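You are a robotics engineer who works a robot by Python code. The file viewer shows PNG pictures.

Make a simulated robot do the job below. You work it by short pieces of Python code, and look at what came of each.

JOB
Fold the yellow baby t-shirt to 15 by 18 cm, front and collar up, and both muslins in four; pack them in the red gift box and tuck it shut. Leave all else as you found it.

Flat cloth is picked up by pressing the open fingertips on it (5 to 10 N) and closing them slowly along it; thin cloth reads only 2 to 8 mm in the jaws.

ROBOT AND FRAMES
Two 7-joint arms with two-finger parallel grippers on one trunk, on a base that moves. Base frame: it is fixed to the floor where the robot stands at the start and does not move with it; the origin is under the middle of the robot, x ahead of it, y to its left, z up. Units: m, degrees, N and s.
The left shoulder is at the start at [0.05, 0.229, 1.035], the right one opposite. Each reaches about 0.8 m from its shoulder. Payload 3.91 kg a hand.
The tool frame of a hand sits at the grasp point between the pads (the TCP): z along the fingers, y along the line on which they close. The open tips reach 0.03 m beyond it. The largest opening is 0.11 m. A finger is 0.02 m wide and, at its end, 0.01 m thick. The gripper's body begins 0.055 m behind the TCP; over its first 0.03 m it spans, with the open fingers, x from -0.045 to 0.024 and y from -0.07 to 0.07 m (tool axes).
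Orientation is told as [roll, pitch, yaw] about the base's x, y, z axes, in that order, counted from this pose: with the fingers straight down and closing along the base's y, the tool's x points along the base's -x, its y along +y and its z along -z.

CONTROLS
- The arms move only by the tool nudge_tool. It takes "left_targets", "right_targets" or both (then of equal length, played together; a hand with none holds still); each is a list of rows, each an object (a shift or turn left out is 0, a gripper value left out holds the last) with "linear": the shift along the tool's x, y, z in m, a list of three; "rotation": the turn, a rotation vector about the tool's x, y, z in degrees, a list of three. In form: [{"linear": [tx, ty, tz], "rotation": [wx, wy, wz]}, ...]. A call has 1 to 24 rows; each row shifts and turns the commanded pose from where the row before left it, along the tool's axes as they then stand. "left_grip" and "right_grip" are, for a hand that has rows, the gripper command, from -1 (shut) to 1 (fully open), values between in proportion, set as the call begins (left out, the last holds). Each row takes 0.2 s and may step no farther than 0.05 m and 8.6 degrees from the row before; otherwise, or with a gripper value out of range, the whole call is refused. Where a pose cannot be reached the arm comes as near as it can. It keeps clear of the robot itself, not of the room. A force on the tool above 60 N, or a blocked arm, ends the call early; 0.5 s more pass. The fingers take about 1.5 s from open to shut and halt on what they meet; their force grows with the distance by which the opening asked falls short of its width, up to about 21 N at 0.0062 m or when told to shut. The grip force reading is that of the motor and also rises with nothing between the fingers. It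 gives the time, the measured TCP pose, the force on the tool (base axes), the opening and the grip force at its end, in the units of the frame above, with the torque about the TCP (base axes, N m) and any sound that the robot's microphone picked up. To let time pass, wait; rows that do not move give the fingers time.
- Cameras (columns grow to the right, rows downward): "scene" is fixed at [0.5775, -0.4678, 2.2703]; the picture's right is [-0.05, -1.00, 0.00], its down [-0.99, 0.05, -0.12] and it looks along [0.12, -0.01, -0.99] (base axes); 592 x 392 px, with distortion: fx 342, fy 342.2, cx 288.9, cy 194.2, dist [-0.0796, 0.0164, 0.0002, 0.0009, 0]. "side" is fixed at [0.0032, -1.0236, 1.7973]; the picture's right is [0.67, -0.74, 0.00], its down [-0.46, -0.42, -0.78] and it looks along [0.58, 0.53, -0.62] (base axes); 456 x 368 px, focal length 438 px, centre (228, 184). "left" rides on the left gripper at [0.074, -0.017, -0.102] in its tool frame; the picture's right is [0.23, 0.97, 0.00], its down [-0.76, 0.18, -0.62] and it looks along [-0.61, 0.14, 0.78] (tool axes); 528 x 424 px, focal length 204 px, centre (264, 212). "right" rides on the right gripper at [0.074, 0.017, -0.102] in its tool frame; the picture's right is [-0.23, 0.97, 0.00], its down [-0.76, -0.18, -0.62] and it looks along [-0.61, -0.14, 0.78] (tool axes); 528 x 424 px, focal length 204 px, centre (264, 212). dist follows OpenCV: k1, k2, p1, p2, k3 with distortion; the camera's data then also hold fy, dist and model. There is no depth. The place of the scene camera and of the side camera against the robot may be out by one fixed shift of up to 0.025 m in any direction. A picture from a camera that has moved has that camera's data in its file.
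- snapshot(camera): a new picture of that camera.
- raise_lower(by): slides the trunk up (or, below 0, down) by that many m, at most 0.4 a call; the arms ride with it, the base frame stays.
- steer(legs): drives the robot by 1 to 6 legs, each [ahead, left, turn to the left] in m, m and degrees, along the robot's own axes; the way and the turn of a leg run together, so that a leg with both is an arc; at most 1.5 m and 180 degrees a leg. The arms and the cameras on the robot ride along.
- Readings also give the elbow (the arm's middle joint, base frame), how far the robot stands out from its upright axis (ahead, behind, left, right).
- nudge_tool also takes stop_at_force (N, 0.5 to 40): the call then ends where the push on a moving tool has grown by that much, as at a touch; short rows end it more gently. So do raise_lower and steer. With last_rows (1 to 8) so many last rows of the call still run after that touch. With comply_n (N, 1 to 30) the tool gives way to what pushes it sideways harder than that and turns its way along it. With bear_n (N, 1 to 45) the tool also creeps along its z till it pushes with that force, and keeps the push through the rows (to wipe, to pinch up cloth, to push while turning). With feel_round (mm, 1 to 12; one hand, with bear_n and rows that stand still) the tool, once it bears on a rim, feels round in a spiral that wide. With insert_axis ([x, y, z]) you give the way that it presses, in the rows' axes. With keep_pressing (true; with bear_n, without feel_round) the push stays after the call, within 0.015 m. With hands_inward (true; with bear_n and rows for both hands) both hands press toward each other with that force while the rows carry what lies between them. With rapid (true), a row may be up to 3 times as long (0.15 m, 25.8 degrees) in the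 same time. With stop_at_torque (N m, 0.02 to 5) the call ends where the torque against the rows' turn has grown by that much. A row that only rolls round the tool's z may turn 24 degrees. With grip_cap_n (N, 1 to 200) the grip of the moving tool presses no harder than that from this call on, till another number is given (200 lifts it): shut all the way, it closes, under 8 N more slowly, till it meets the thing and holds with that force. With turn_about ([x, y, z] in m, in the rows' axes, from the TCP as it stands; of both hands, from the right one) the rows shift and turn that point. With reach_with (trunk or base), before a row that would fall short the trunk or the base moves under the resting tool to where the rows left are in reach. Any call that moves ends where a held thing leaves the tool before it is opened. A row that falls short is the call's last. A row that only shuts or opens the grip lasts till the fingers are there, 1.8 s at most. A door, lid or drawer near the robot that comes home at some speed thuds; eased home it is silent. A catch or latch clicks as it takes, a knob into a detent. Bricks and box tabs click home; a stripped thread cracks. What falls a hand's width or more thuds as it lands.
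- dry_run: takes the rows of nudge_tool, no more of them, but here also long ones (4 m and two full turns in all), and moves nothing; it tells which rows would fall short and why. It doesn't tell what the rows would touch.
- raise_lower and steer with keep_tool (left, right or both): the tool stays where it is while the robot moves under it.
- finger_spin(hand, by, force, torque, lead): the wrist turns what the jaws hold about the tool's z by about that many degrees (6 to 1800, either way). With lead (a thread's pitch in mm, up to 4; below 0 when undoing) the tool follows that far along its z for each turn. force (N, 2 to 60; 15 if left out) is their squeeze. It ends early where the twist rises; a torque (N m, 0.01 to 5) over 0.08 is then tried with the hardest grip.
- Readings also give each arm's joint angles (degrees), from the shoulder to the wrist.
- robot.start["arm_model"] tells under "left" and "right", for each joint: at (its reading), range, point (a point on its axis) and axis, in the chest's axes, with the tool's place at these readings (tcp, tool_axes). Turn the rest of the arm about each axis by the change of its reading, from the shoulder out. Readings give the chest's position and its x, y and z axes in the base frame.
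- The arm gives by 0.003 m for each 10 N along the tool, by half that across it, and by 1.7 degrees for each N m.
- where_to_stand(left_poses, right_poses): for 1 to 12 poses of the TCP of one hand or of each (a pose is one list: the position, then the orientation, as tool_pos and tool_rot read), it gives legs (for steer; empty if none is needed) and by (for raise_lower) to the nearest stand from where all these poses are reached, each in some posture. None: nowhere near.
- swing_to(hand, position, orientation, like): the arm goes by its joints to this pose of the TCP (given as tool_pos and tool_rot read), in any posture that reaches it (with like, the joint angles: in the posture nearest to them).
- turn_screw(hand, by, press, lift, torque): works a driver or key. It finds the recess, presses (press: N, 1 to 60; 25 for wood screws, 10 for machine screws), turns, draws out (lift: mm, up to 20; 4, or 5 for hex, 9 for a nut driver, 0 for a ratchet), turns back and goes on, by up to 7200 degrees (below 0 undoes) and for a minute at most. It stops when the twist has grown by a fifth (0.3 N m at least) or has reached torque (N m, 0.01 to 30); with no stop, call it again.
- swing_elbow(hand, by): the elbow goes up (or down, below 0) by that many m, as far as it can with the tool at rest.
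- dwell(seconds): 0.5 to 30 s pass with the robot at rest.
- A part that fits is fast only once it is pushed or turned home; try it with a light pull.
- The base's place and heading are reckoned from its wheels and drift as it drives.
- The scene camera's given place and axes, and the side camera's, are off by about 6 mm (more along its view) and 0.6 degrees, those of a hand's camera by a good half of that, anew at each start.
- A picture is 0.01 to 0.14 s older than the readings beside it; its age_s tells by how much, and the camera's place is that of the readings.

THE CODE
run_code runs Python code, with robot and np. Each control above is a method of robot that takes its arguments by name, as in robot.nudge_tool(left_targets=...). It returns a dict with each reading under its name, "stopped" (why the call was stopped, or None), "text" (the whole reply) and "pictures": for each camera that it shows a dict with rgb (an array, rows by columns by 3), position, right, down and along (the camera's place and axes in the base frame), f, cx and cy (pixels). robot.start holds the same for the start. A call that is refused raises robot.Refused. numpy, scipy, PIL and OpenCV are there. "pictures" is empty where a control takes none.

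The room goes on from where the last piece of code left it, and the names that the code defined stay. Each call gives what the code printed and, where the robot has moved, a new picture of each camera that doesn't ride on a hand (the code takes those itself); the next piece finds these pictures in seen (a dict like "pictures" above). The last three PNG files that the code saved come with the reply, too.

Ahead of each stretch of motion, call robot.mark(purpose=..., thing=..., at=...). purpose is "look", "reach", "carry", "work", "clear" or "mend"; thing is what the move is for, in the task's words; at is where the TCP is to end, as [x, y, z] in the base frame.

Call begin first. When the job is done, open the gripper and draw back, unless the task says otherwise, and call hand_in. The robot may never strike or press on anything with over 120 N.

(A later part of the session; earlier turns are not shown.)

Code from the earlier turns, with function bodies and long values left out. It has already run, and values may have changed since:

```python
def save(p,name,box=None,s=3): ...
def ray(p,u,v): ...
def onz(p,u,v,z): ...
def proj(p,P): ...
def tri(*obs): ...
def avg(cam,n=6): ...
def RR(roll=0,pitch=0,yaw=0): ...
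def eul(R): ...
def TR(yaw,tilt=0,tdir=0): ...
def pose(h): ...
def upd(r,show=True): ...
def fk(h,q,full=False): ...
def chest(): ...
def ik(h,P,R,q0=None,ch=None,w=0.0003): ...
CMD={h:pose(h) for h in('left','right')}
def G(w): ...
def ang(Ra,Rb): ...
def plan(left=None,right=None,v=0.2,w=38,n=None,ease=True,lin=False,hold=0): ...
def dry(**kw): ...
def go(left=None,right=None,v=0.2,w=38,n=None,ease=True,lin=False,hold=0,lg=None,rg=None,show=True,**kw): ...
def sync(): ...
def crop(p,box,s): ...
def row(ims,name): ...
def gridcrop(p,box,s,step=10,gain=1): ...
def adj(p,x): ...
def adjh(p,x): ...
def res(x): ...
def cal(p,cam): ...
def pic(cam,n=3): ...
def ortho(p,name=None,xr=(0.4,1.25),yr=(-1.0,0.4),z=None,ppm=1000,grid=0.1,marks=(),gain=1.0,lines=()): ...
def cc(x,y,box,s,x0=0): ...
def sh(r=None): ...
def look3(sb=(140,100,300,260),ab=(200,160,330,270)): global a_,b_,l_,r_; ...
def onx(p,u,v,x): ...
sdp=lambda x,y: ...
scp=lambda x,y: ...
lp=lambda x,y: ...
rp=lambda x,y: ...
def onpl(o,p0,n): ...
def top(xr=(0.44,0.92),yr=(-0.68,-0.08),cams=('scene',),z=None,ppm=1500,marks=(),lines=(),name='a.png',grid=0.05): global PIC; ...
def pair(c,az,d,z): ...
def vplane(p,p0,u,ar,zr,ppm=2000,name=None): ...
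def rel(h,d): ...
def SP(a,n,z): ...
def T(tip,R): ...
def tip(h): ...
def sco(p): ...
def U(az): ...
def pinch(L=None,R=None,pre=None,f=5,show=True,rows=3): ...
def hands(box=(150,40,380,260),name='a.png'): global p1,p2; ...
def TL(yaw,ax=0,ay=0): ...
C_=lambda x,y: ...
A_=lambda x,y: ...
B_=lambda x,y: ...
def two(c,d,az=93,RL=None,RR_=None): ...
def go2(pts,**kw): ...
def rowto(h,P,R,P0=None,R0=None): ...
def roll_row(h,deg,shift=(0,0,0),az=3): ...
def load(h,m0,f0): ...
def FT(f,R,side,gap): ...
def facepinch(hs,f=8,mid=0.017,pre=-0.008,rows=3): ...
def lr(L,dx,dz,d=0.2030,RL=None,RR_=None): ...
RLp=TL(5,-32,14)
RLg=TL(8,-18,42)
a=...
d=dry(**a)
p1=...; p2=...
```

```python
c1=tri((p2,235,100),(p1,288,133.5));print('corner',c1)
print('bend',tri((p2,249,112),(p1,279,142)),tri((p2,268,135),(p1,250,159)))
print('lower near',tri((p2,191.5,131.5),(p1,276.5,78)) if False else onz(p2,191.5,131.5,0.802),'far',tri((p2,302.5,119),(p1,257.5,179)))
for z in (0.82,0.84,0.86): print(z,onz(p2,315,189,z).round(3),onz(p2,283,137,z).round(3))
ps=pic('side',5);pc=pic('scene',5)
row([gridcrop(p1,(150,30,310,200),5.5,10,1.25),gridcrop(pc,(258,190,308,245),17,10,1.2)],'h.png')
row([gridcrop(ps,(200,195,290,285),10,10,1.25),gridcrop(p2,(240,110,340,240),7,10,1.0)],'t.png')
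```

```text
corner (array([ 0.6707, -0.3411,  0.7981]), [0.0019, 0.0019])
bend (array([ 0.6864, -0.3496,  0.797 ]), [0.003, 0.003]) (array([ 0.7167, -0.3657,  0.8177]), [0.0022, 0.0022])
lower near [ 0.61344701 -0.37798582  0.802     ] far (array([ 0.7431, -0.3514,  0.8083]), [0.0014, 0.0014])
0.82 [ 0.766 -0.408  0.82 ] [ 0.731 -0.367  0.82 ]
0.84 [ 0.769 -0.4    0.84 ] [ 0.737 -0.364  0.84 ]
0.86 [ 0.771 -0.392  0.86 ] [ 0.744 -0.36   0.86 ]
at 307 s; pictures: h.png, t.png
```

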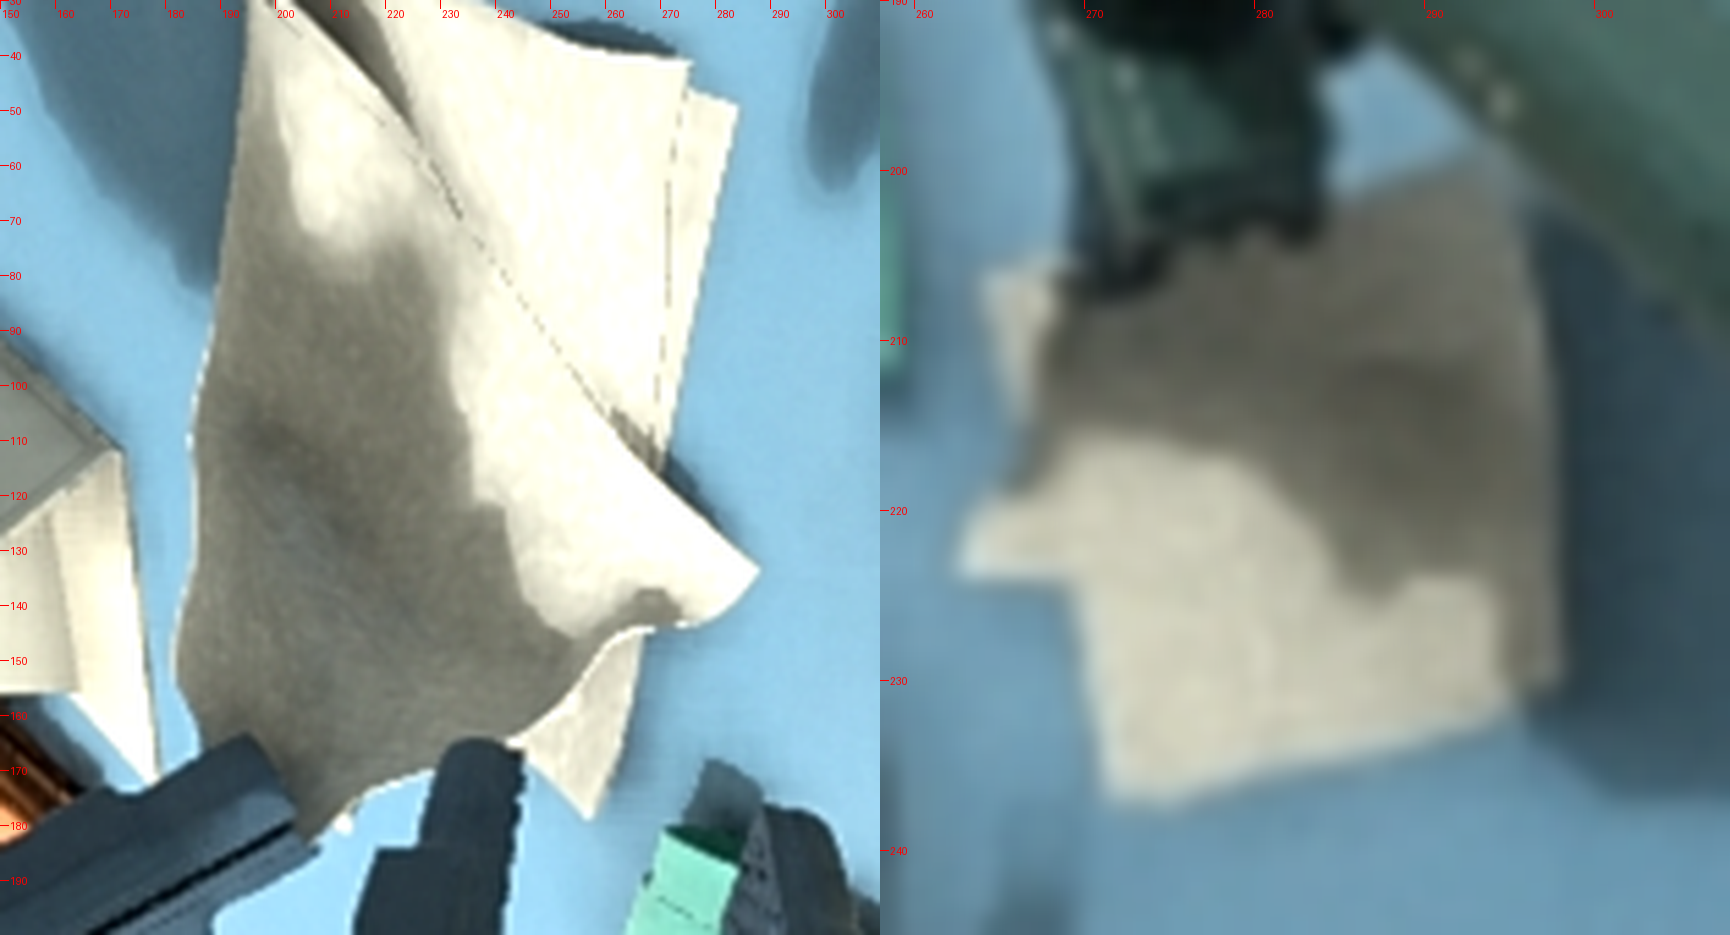

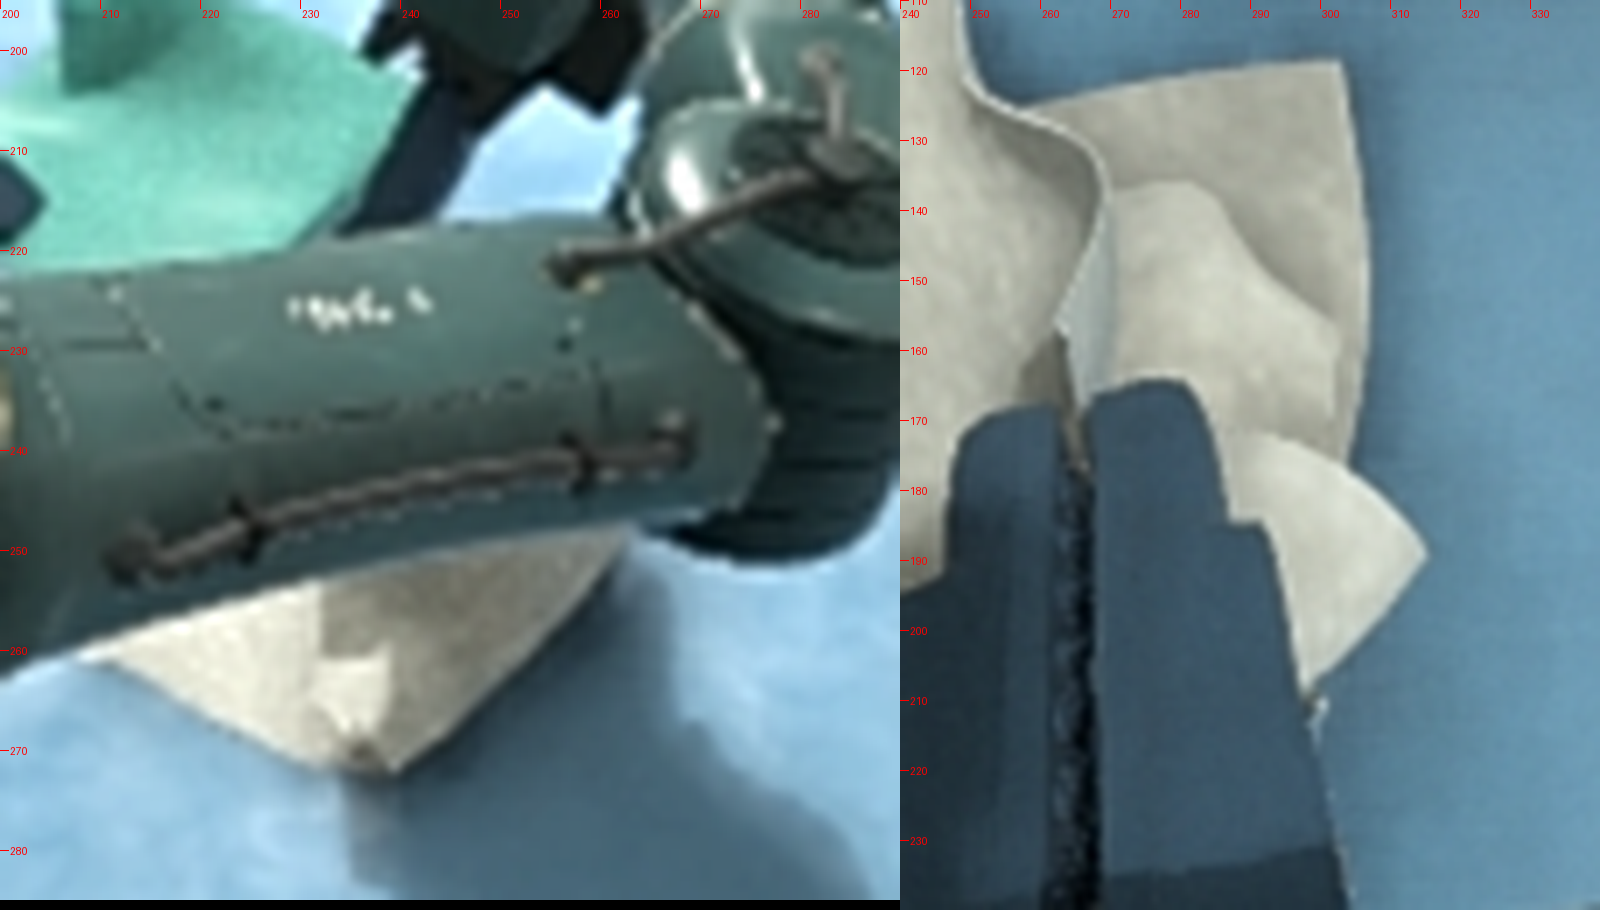

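```python
a=dict(right=[T((0.740,-0.405,0.895),TL(-76,24,-16)),T((0.738,-0.435,0.916),TL(-77,22,-22))],
       left=[T((0.648,-0.312,0.874),TL(8,-24,32)),T((0.632,-0.335,0.872),TL(8,-30,22))])
d=dry(**a)
if 'every row' in d['text']:
    r=go(**a,v=0.06,w=30);print(tip('right'))
    p1=pic('left',3);p2=pic('right',3)
    row([gridcrop(p2,(170,70,360,250),4.8,10,1.1),gridcrop(p1,(130,70,310,250),4.8,10,1.1)],'h.png')
```

```text
dry 5 rows: every row is in reach
t 309.0 stop None
  left [0.6175, -0.3261, 0.896] [-25.3, -24.8, 13.6] F [-0.5, -0.2, 1.6] gap 0.0299 gf 0.1 q [76, 18, -105, 122, 33, -71, 121] el [0.59 0.03 1.11]
  right [0.7482, -0.4453, 0.9418] [-17.0, 25.1, -80.6] F [-0.3, -0.6, -0.5] gap 0.0022 gf 20.8 q [70, 39, -72, 78, -76, 94, -62] el [ 0.57 -0.69  1.1 ]
  !! ["left joints allow a turn about the tool's z of: [180.0, -110.0]", "right joints allow a turn about the tool's z of: [240.0, -110.0]"]
[ 0.73755896 -0.43472605  0.91582001]
at 309 s; pictures: scene, side, h.png
```

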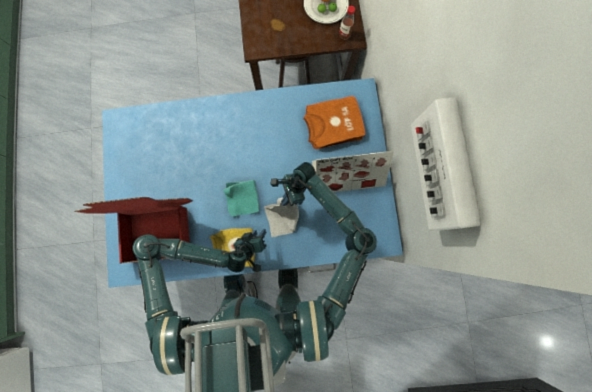

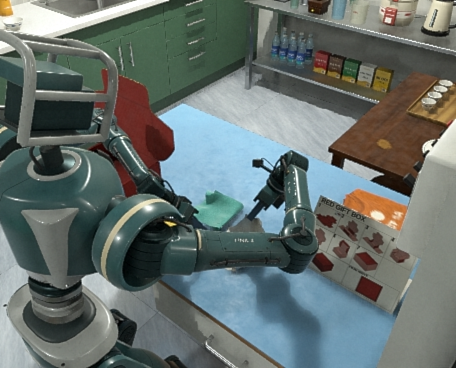

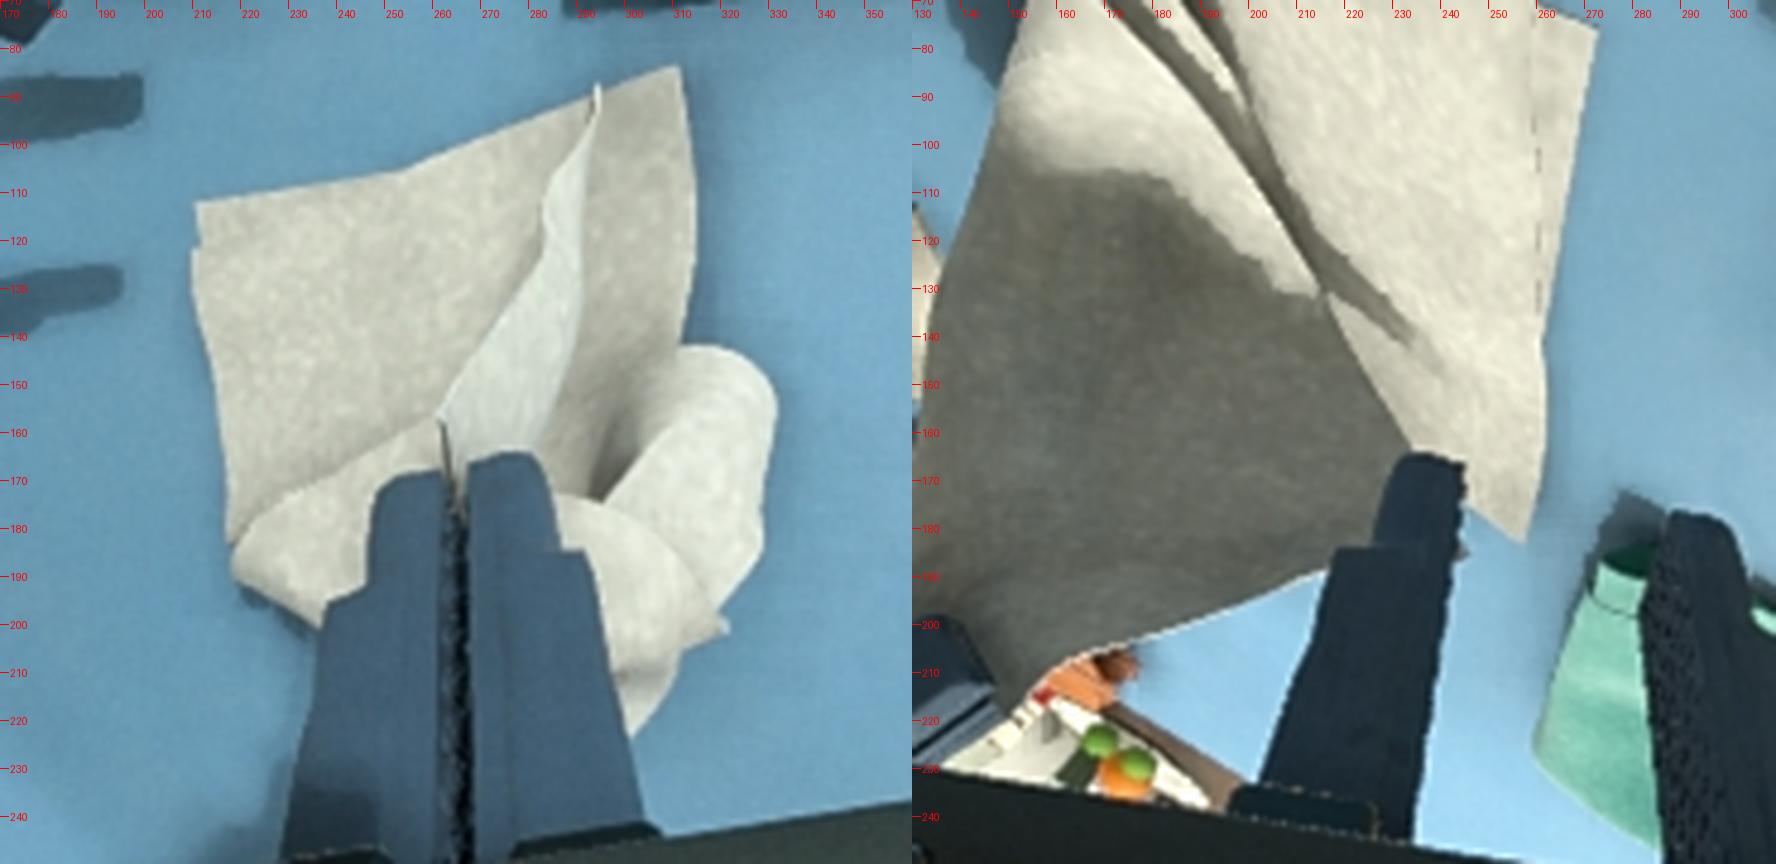

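```python
robot.mark(purpose='mend',thing='white muslin, opening the spoiled second fold',at=[0.72,-0.585,0.92])
a=dict(right=[T((0.733,-0.49,0.935),TL(-40,12,-14)),T((0.725,-0.55,0.925),TL(0,3,-10)),T((0.718,-0.585,0.89),TL(30,0,-10))],
       left=[T((0.655,-0.325,0.882),TL(-20,-22,16)),T((0.695,-0.335,0.885),TL(-52,-10,10)),T((0.728,-0.355,0.865),TL(-80,0,6))])
d=dry(**a)
if 'every row' in d['text']:
    r=go(**a,v=0.09,w=38);print(tip('right'))
    top((0.56,0.82),(-0.66,-0.30),('scene','left'),z=0.805,ppm=2500,name='t.png')
    hands((100,40,440,280),'h.png')
```

```text
dry 16 rows: every row is in reach
t 312.9 stop None
  left [0.728, -0.3518, 0.8952] [-1.2, -5.9, -79.7] F [0.1, 0.1, 0.5] gap 0.0299 gf 0.1 q [88, 0, -107, 72, 96, -68, -11] el [ 0.61 -0.07  1.17]
  right [0.7177, -0.5894, 0.9197] [8.4, -4.9, 29.2] F [0.2, 0.0, -0.5] gap 0.0022 gf 21.1 q [75, 67, -85, 102, -90, 76, -172] el [ 0.47 -0.79  1.15]
  !! ["left joints allow a turn about the tool's z of: [160.0, -180.0]", "right joints allow a turn about the tool's z of: [340.0, 0.0]"]
[ 0.71777483 -0.58433769  0.89013029]
at 313 s; pictures: scene, side, t.png, h.png
```

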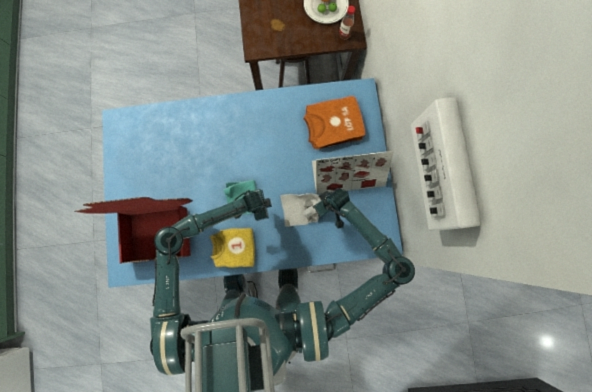

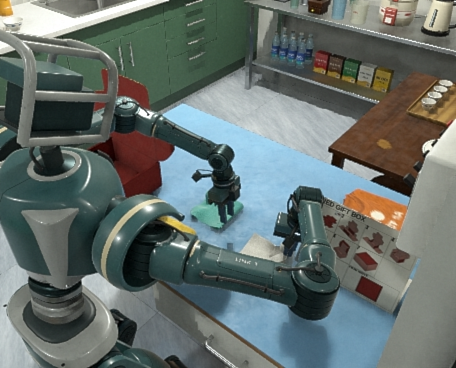

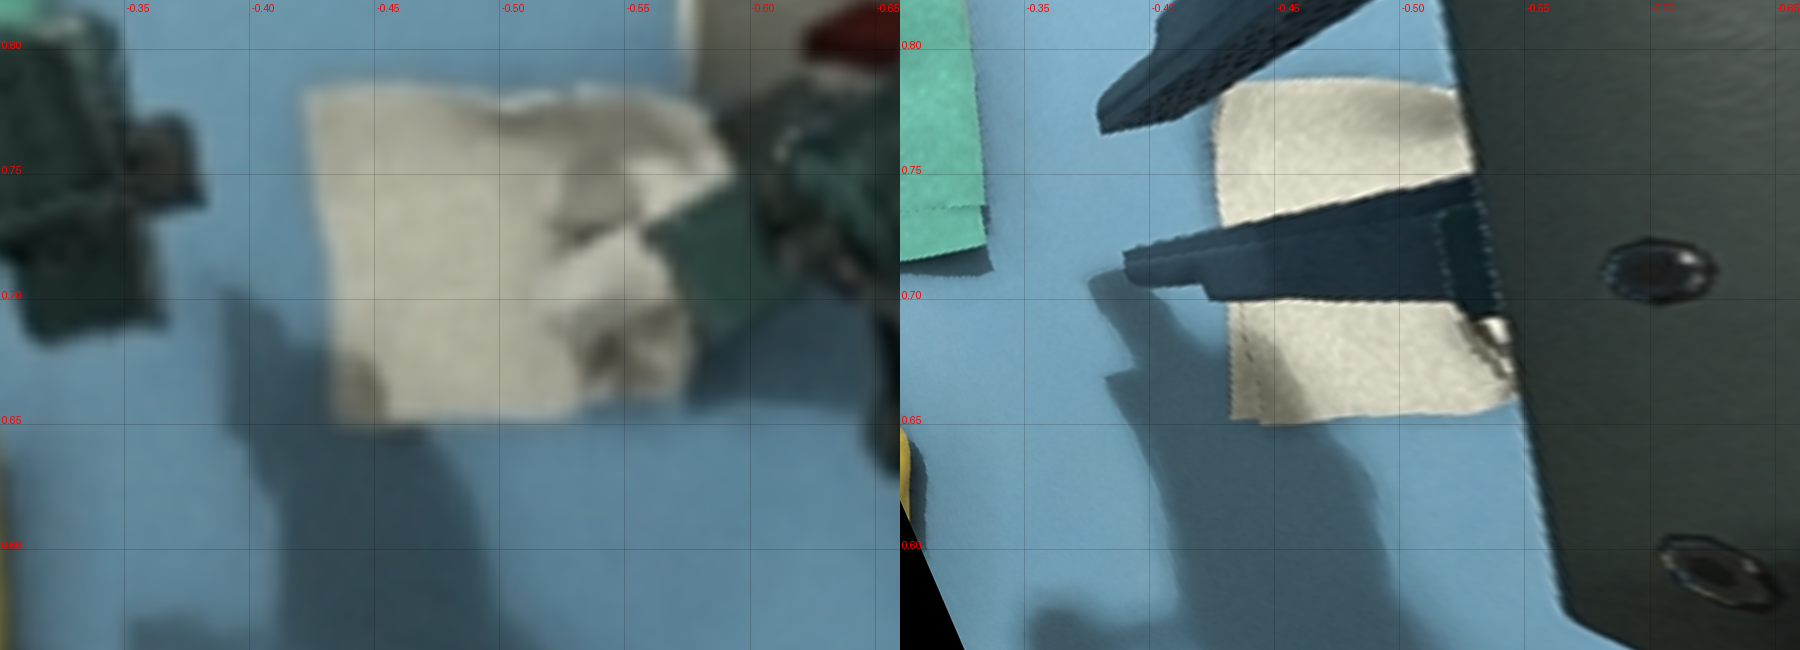

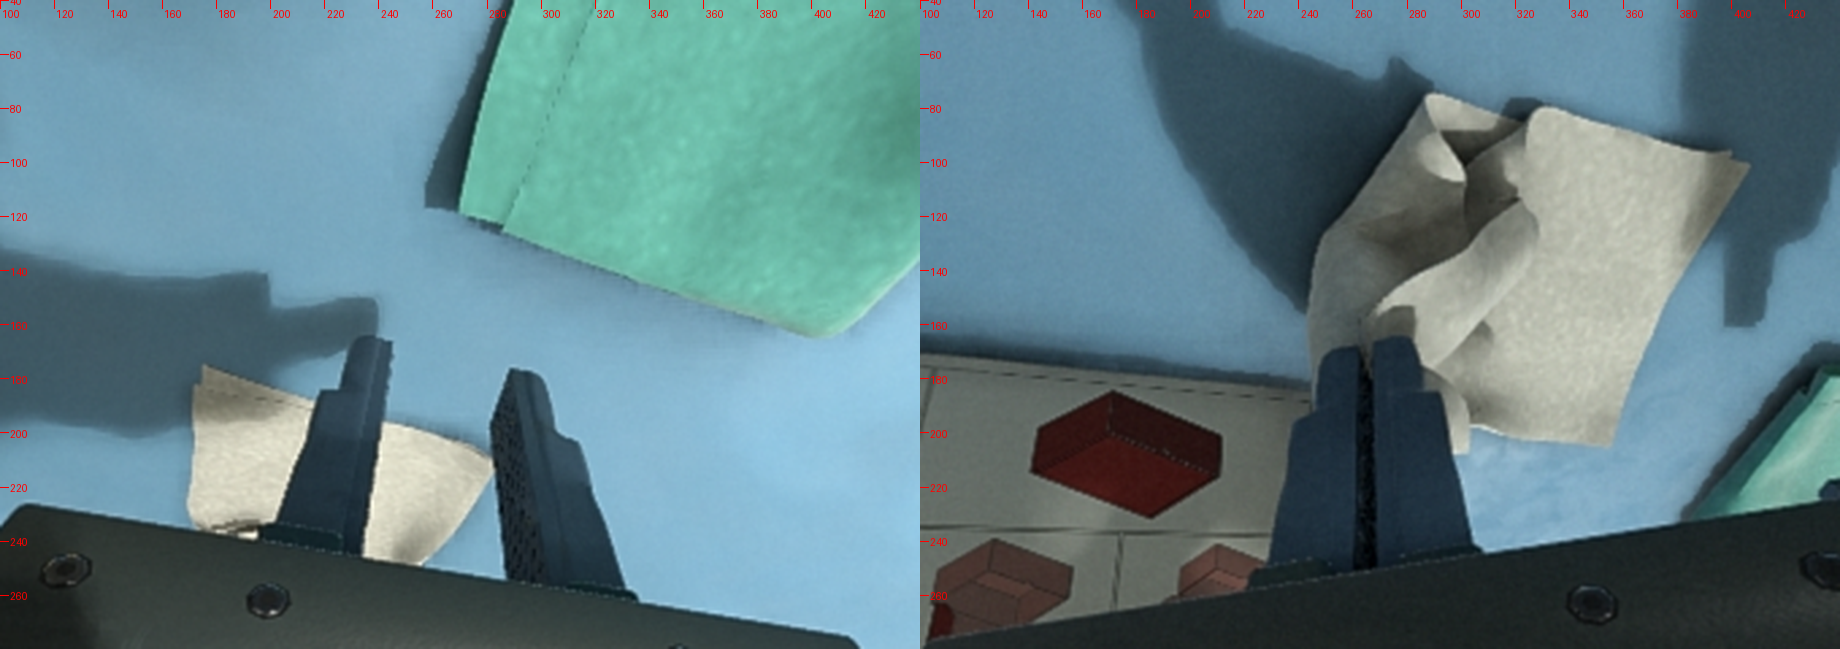

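```python
robot.mark(purpose='mend',thing='white muslin',at=[0.776,-0.43,0.832])
Rl_=TL(-88,0,16)
a=dict(left=[T((0.760,-0.41,0.855),TL(-86,0,13)),T((0.776,-0.438,0.83),Rl_)])
d=dry(left=a['left']+[T((0.776,-0.44,0.803),Rl_)])
if 'every row' in d['text']:
    r=go(**a,v=0.10,lg=0.034)
    p1=pic('left',3)
    row([gridcrop(p1,(170,110,350,260),5,10,1.0),ortho(p1,None,(0.72,0.83),(-0.50,-0.39),0.806,6500,0.01,())],'h.png')
```

```text
dry 5 rows: every row is in reach
t 314.9 stop None
  left [0.7758, -0.4294, 0.8589] [-0.3, -16.3, -88.2] F [0.5, 0.3, 1.0] gap 0.0338 gf 0.0 q [77, -16, -100, 40, 97, -63, -38] el [ 0.59 -0.15  1.11]
  right [0.7177, -0.5889, 0.9201] [8.4, -4.9, 29.1] F [0.1, 0.1, -0.4] gap 0.0022 gf 20.7 q [75, 67, -85, 102, -90, 76, -172] el [ 0.47 -0.79  1.15]
  !! ["left joints allow a turn about the tool's z of: [130.0, -210.0]"]
at 315 s; pictures: scene, side, h.png
```

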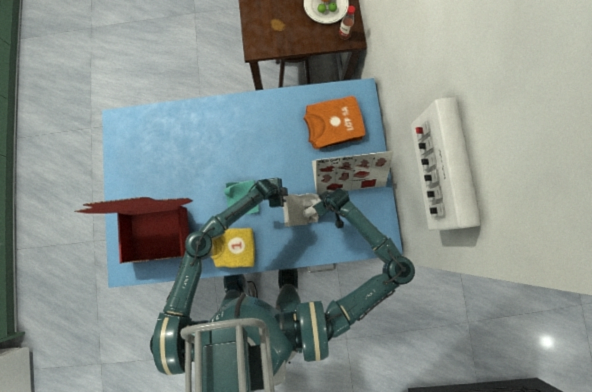

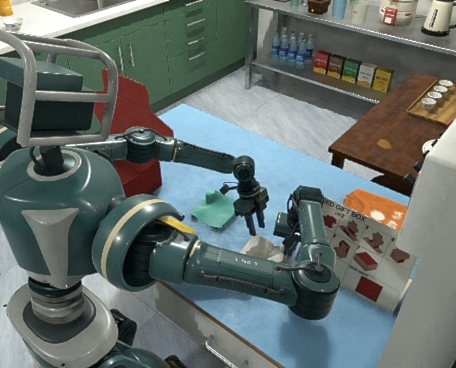

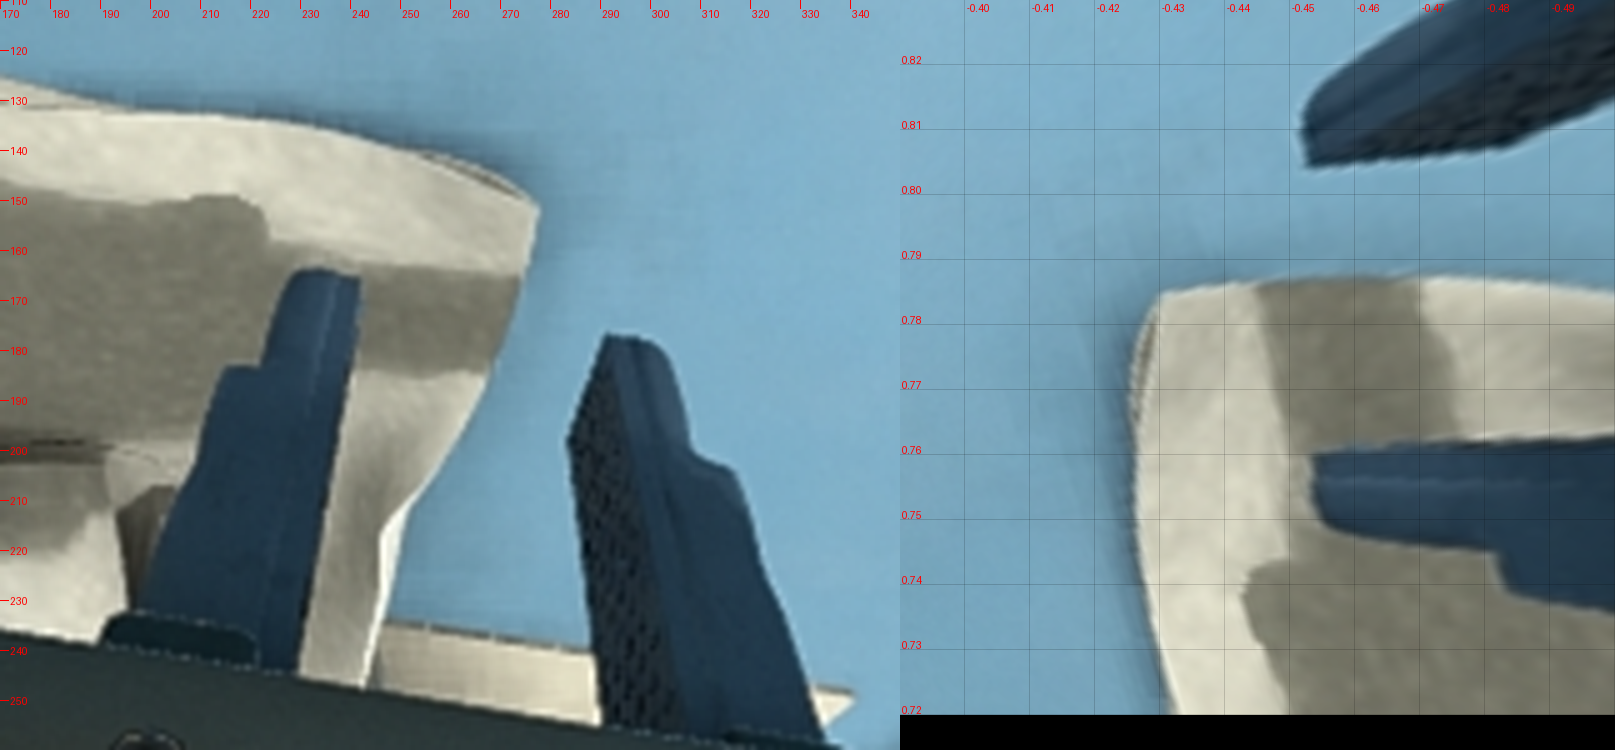

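```python
a=dict(left=[T((0.777,-0.446,0.808),TL(-88,0,18))])
d=dry(left=a['left']+[T((0.768,-0.446,0.802),TL(-88,0,18))])
if 'every row' in d['text']:
    go(**a,v=0.07,show=False)
    r=pinch(L=U(182)*0.008,pre={'left':[0,0,-0.004]},f=6);print(tip('left'))
    row([gridcrop(pic('left',3),(170,110,350,260),5,10,1.0)],'h.png')
```

```text
dry 1 rows: every row is in reach
t 318.0 stop None
  left [0.7697, -0.4381, 0.8313] [-0.3, -17.7, -88.1] F [-0.1, 0.8, 4.9] gap 0.0022 gf 20.7 q [73, -18, -100, 36, 96, -60, -40] el [ 0.58 -0.16  1.1 ]
  right [0.7174, -0.589, 0.9203] [8.4, -4.9, 29.1] F [0.2, -0.1, -0.4] gap 0.0022 gf 20.4 q [75, 67, -85, 102, -90, 76, -172] el [ 0.47 -0.79  1.15]
  !! ["left joints allow a turn about the tool's z of: [130.0, -210.0]"]
[ 0.76984541 -0.44722106  0.80272055]
at 318 s; pictures: scene, side, h.png
```

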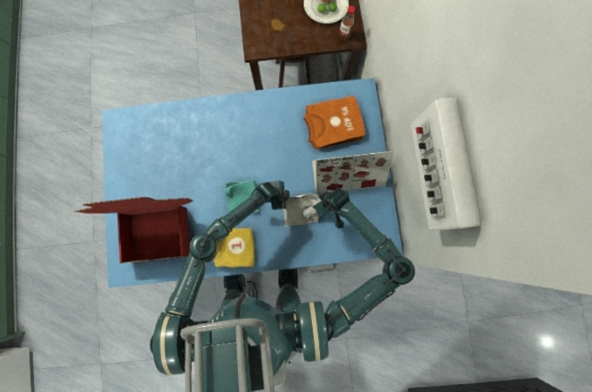

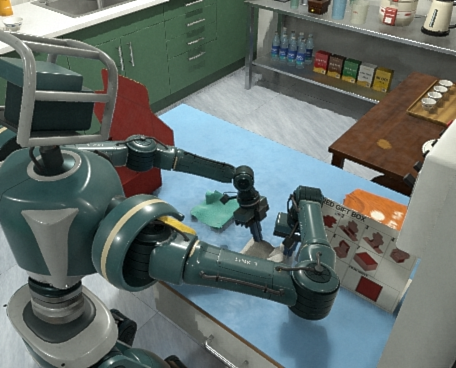

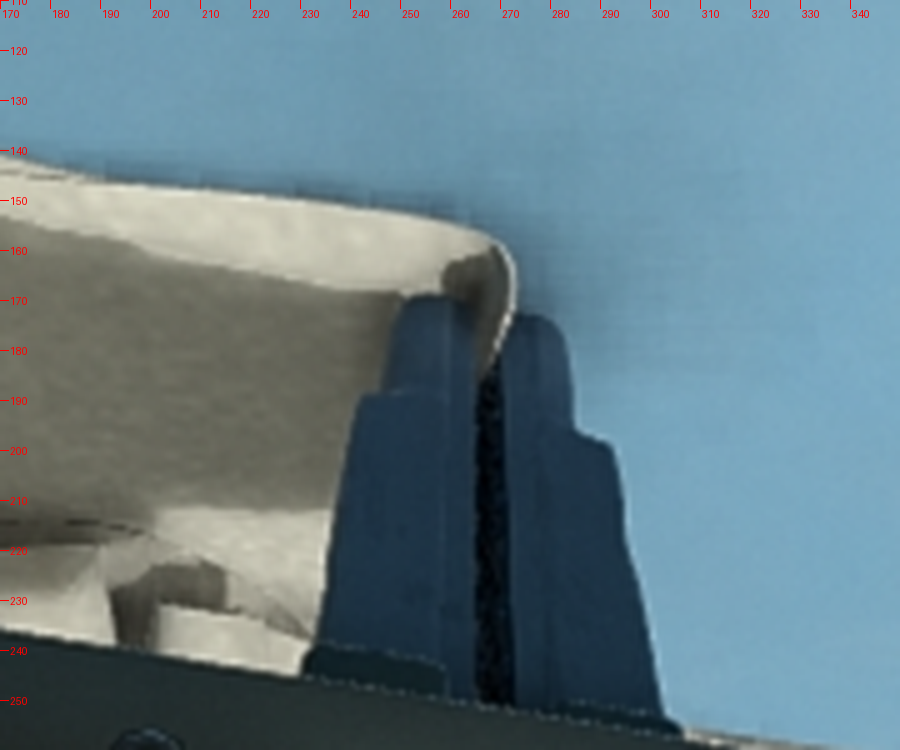

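```python
robot.mark(purpose='mend',thing='white muslin, straightening the strip',at=[0.70,-0.37,1.0])
RLh=TL(-98,0,16);RRh=TL(29,0,-10)
a=dict(left=[T((0.76,-0.432,0.86),TL(-90,0,18)),T((0.725,-0.398,0.94),TL(-95,0,17)),T((0.705,-0.385,0.975),RLh)],
       right=[T((0.705,-0.586,0.912),RRh),T((0.675,-0.589,0.955),RRh),T((0.660,-0.592,0.975),RRh)])
d=dry(**a)
if 'every row' in d['text']:
    r=go(**a,v=0.11)
    u=U(78)
    r=go(left=[CMD['left'][0]+u*0.018],right=[CMD['right'][0]-u*0.018],n=5,ease=False,stop_at_force=2.0)
    print(np.linalg.norm(tip('left')-tip('right')))
    hands((100,40,440,280),'h.png')
    row([gridcrop(pic('side',4),(190,180,320,290),8,10,1.2),gridcrop(pic('scene',3),(255,180,345,250),10,10,1.1)],'t.png')
```

```text
dry 6 rows: every row is in reach
t 320.4 stop None
  left [0.7049, -0.3761, 1.0018] [2.0, -16.0, -98.0] F [0.3, 0.5, 0.5] gap 0.0022 gf 20.7 q [94, 5, -94, 83, 99, -71, -24] el [ 0.61 -0.04  1.2 ]
  right [0.6606, -0.5994, 1.004] [9.1, -4.9, 28.9] F [0.1, -0.1, -0.5] gap 0.0022 gf 20.7 q [81, 78, -79, 116, -83, 87, -168] el [ 0.42 -0.82  1.17]
  !! ["left joints allow a turn about the tool's z of: [140.0, -200.0]", "right joints allow a turn about the tool's z of: [340.0, 0.0]"]
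t 321.9 stop stopped in row 4 (left hand): the force on the tool changed by as much as was asked; the commanded pose now lies on the row's line, as far along as the tool got
  left [0.7068, -0.3693, 1.0019] [1.9, -16.1, -98.0] F [0.4, -0.9, 0.8] gap 0.0022 gf 20.6 q [93, 6, -94, 84, 99, -71, -24] el [ 0.61 -0.03  1.2 ]
  right [0.6588, -0.6067, 1.0034] [9.2, -4.8, 29.0] F [0.3, 1.3, -0.4] gap 0.0022 gf 20.9 q [81, 79, -78, 116, -82, 87, -170] el [ 0.42 -0.82  1.17]
  !! ["left joints allow a turn about the tool's z of: [140.0, -200.0]", "right joints allow a turn about the tool's z of: [340.0, 0.0]", "stopped in row 4 (left hand): the force on the tool changed by as much as was asked; the commanded pose now lies on the row's line, as far along as the tool got"]
0.22872293173529434
at 323 s; pictures: scene, side, h.png, t.png
```

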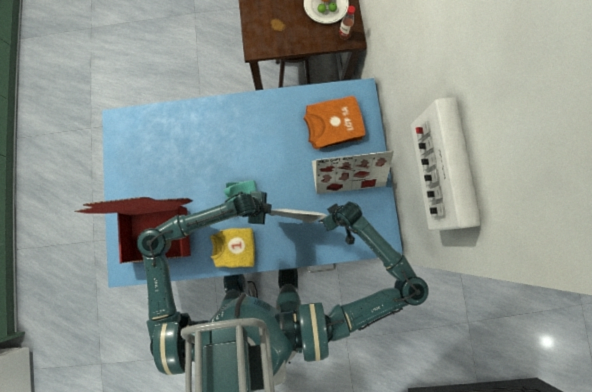

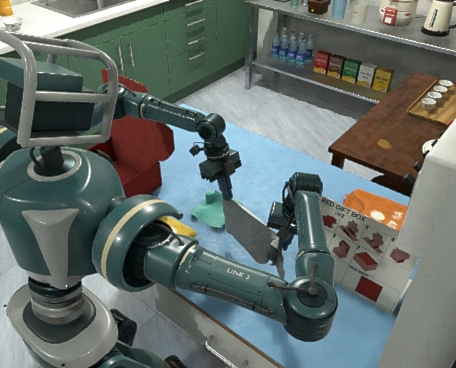

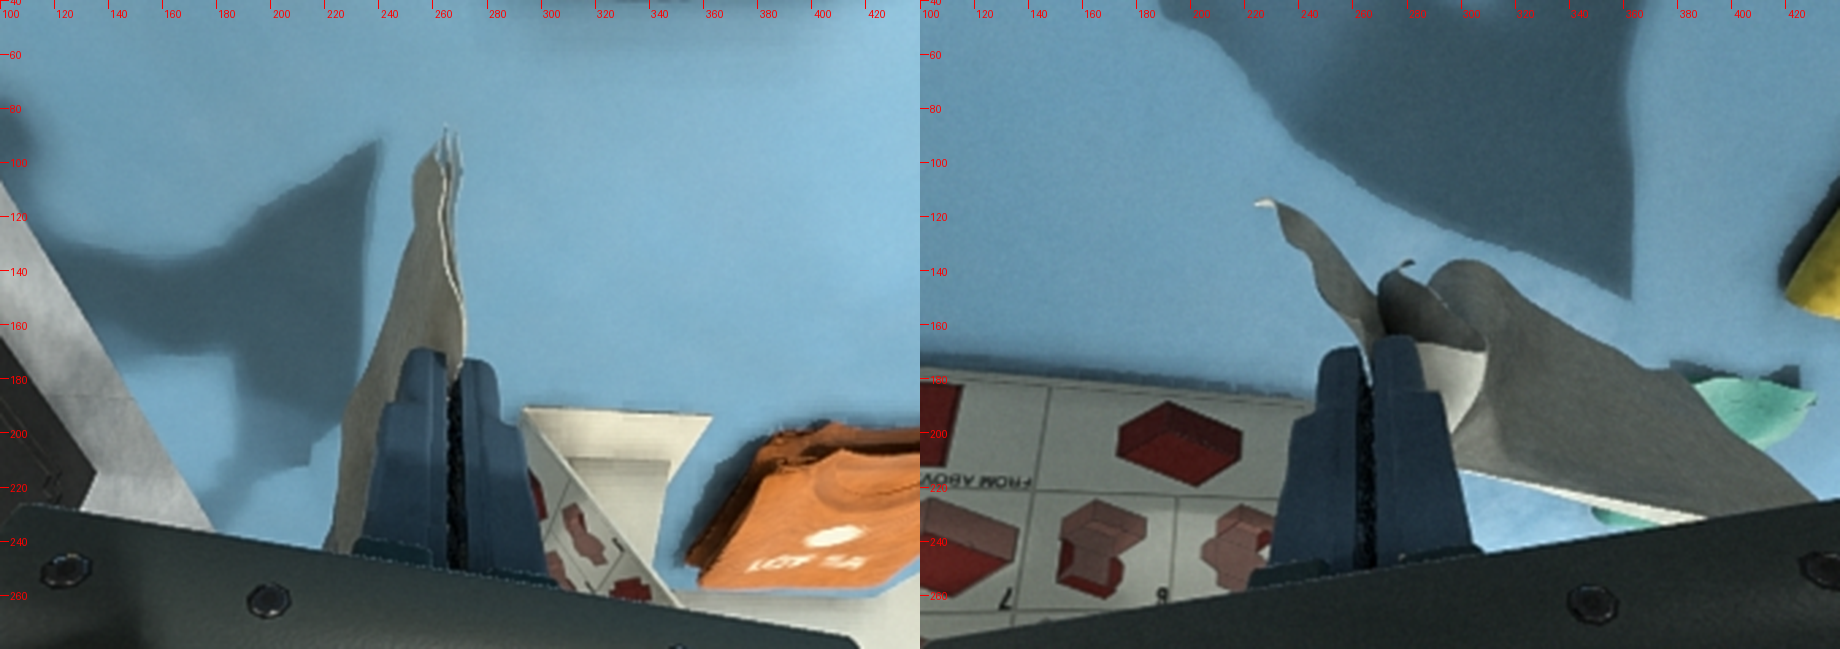

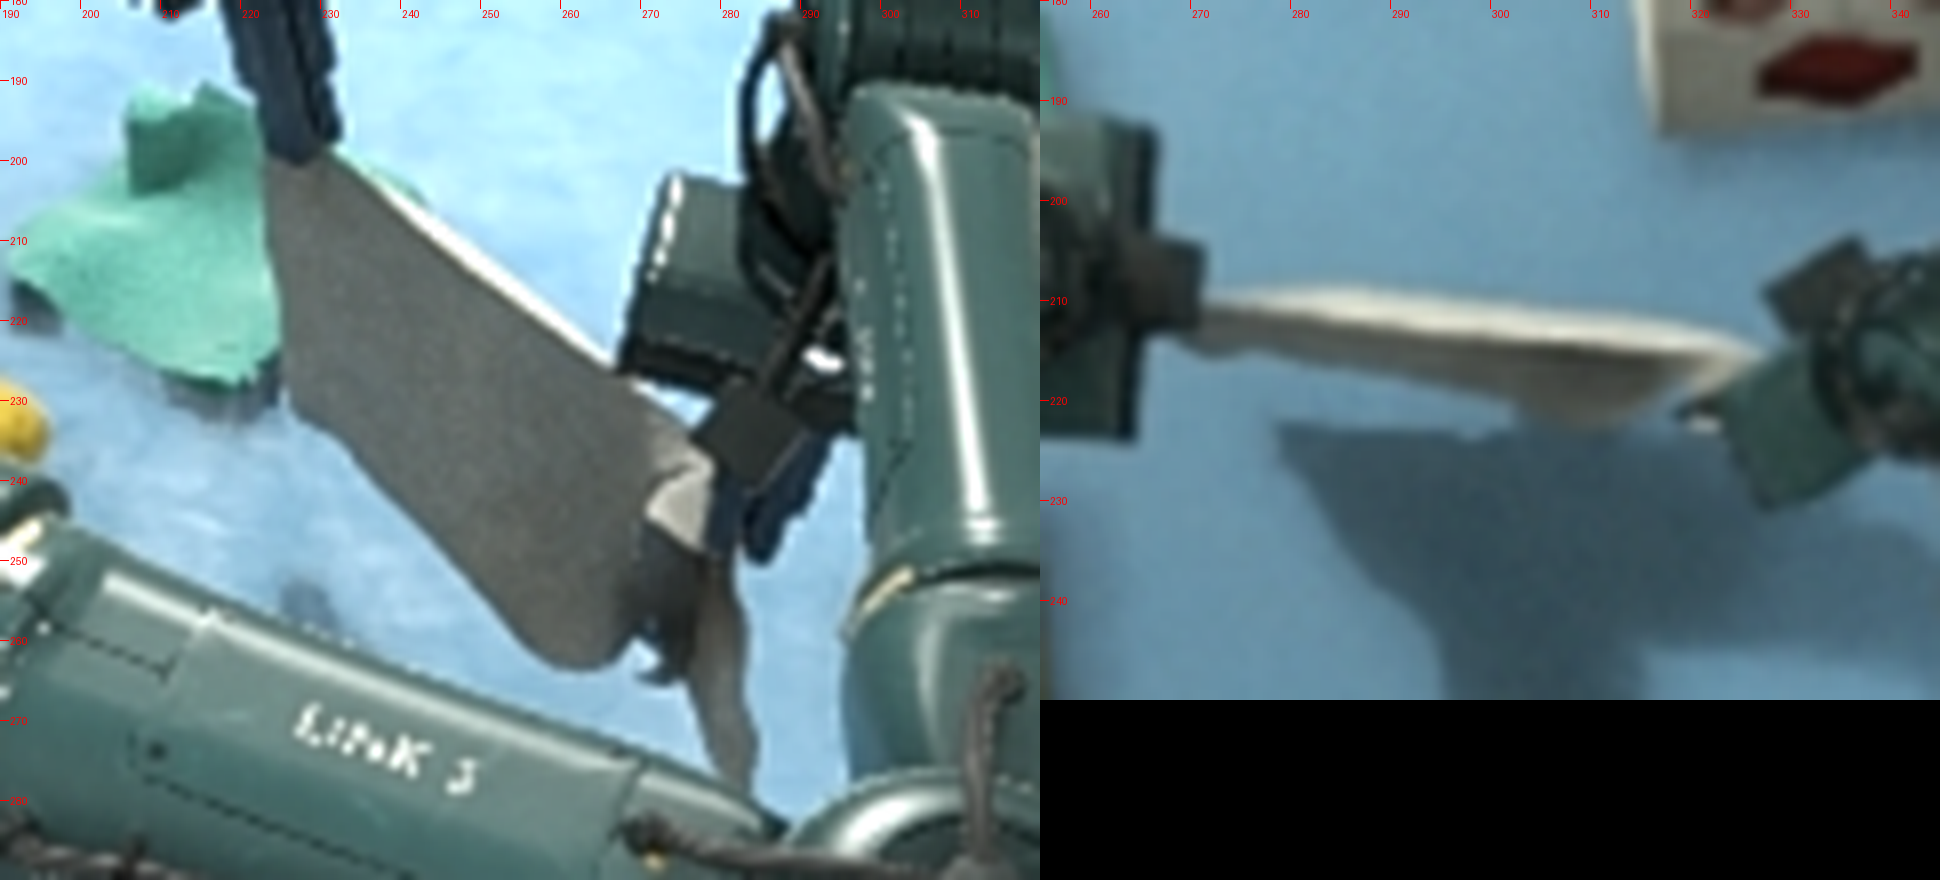

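```python
ps=pic('side',5);p2=pic('right',4);p1=pic('left',4)
tl_,tr_=tip('left'),tip('right');u=(tr_-tl_);u[2]=0;u/=np.linalg.norm(u)
I=vplane(ps,[tl_[0],tl_[1],0],u,(-0.06,0.33),(0.78,1.02),ppm=2600)
row([I,gridcrop(p2,(210,100,350,230),5.6,10,1.3)],'t.png')
print('outer corner',[onz(p2,224,116,z).round(3) for z in(0.82,0.84,0.86)])
print('inner corner',tri((p2,282,137),(ps,272,265)),'bulge',tri((p2,301,136),(ps,262,263.5)),'edge knee',tri((p2,310,170),(ps,270.5,243.5)))
print(tl_,tr_)
```

```text
outer corner [array([ 0.669, -0.629,  0.82 ]), array([ 0.664, -0.63 ,  0.84 ]), array([ 0.658, -0.632,  0.86 ])]
inner corner (array([ 0.6567, -0.5769,  0.8922]), [0.0035, 0.0035]) bulge (array([ 0.6552, -0.5477,  0.876 ]), [0.0015, 0.0015]) edge knee (array([ 0.6462, -0.5783,  0.98  ]), [0.0005, 0.0005])
[ 0.70662777 -0.37767238  0.97309247] [ 0.65864199 -0.60130356  0.97388977]
at 323 s; pictures: t.png
```

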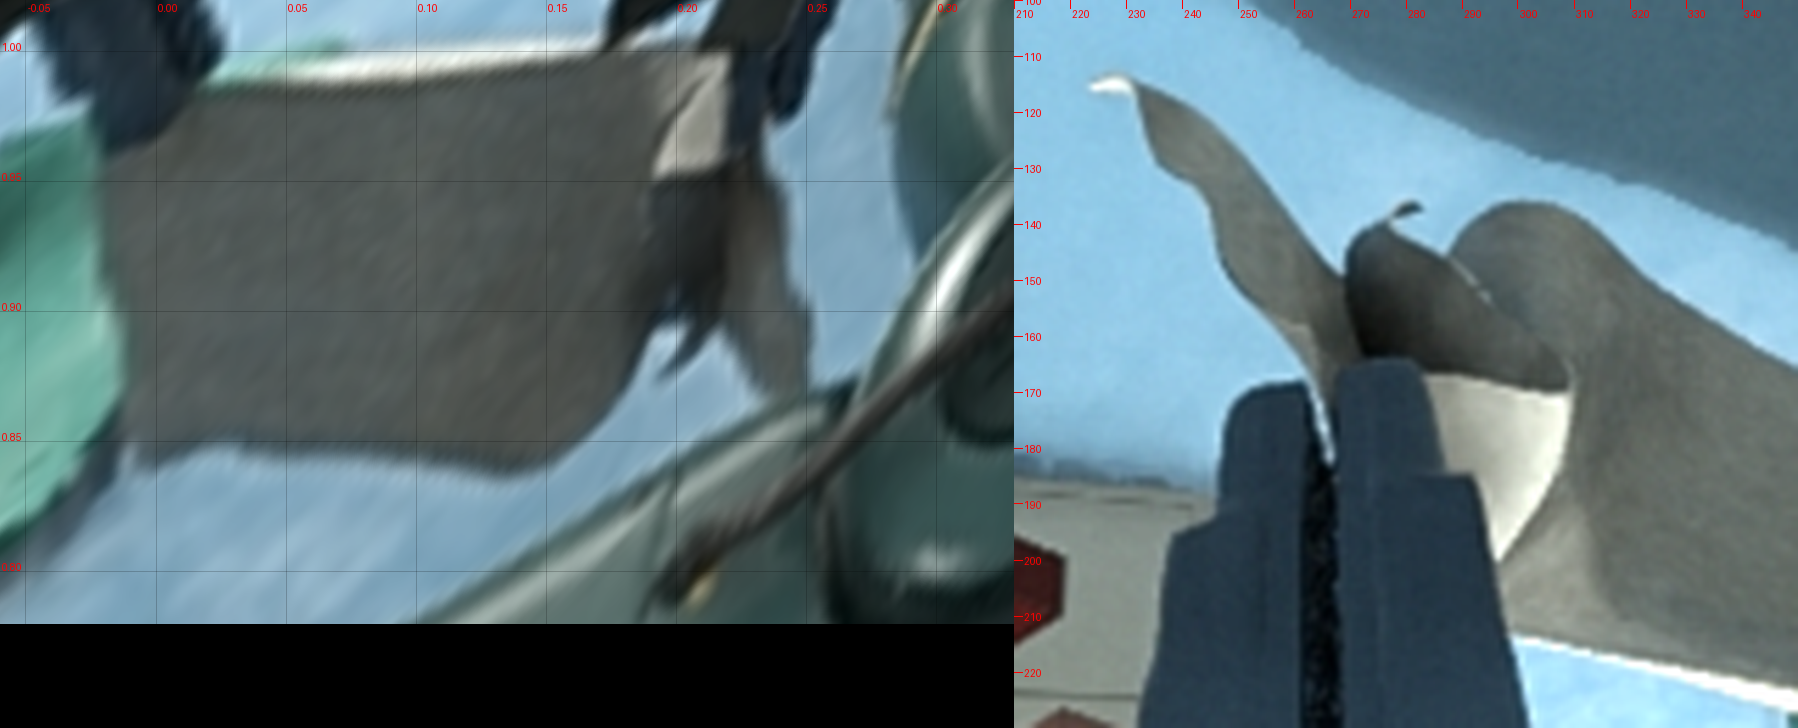

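```python
def pairaz(c,az,d=0.227,yl=None,yr=29,ll=16,lr_=10):
    c=np.array(c,float)
    return T(c+U(az)*d/2,TR(az-176 if yl is None else yl,ll,az+180)),T(c-U(az)*d/2,TR(yr,lr_,az))
pts=[pairaz((0.678,-0.475,0.974),58,lr_=12),pairaz((0.672,-0.462,0.974),38,yr=33,lr_=14)]
r=go2(pts,v=0.08,hold=1)
if r:
    hands((100,40,440,280),'h.png')
    row([gridcrop(pic('side',4),(190,180,320,290),8,10,1.2),gridcrop(pic('scene',3),(255,180,345,250),10,10,1.1)],'t.png')
```

```text
dry 7 rows: right hand would fall short: row 7 (row 7: joint 4 at its end (1 is at the shoulder); short by 0.005 m and 1.0 degrees; the last pose is in reach with the trunk moved by -0.05 m; with reach_with the robot looks for a place from which the rows are in reach)
at 323 s; pictures: scene, side
```

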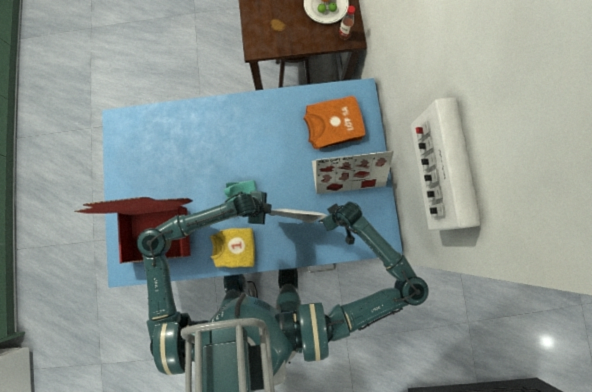

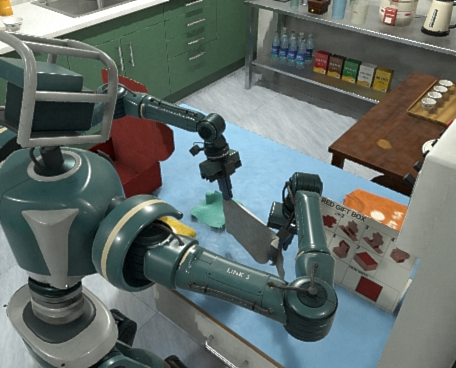

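```python
pts=[pairaz((0.680,-0.475,0.974),58,lr_=5),pairaz((0.676,-0.462,0.974),38,yr=36,lr_=0,ll=12)]
r=go2(pts,v=0.08,hold=1)
if r:
    hands((100,40,440,280),'h.png')
    row([gridcrop(pic('side',4),(190,180,320,290),8,10,1.2),gridcrop(pic('scene',3),(255,180,345,250),10,10,1.1)],'t.png')
```

```text
dry 7 rows: every row is in reach
t 325.0 stop None
  left [0.7696, -0.3874, 1.0027] [-0.8, -11.7, -137.7] F [0.3, 0.5, 0.2] gap 0.0022 gf 21.3 q [91, -13, -90, 42, 103, -90, -86] el [ 0.6  -0.14  1.19]
  right [0.5864, -0.5321, 1.0041] [-0.1, -0.1, 36.1] F [0.1, 0.0, -0.3] gap 0.0022 gf 21.1 q [82, 71, -78, 136, -89, 94, -148] el [ 0.46 -0.8   1.17]
  !! ["left joints allow a turn about the tool's z of: [80.0, -260.0]", "right joints allow a turn about the tool's z of: [320.0, -20.0]"]
at 326 s; pictures: scene, side, h.png, t.png
```

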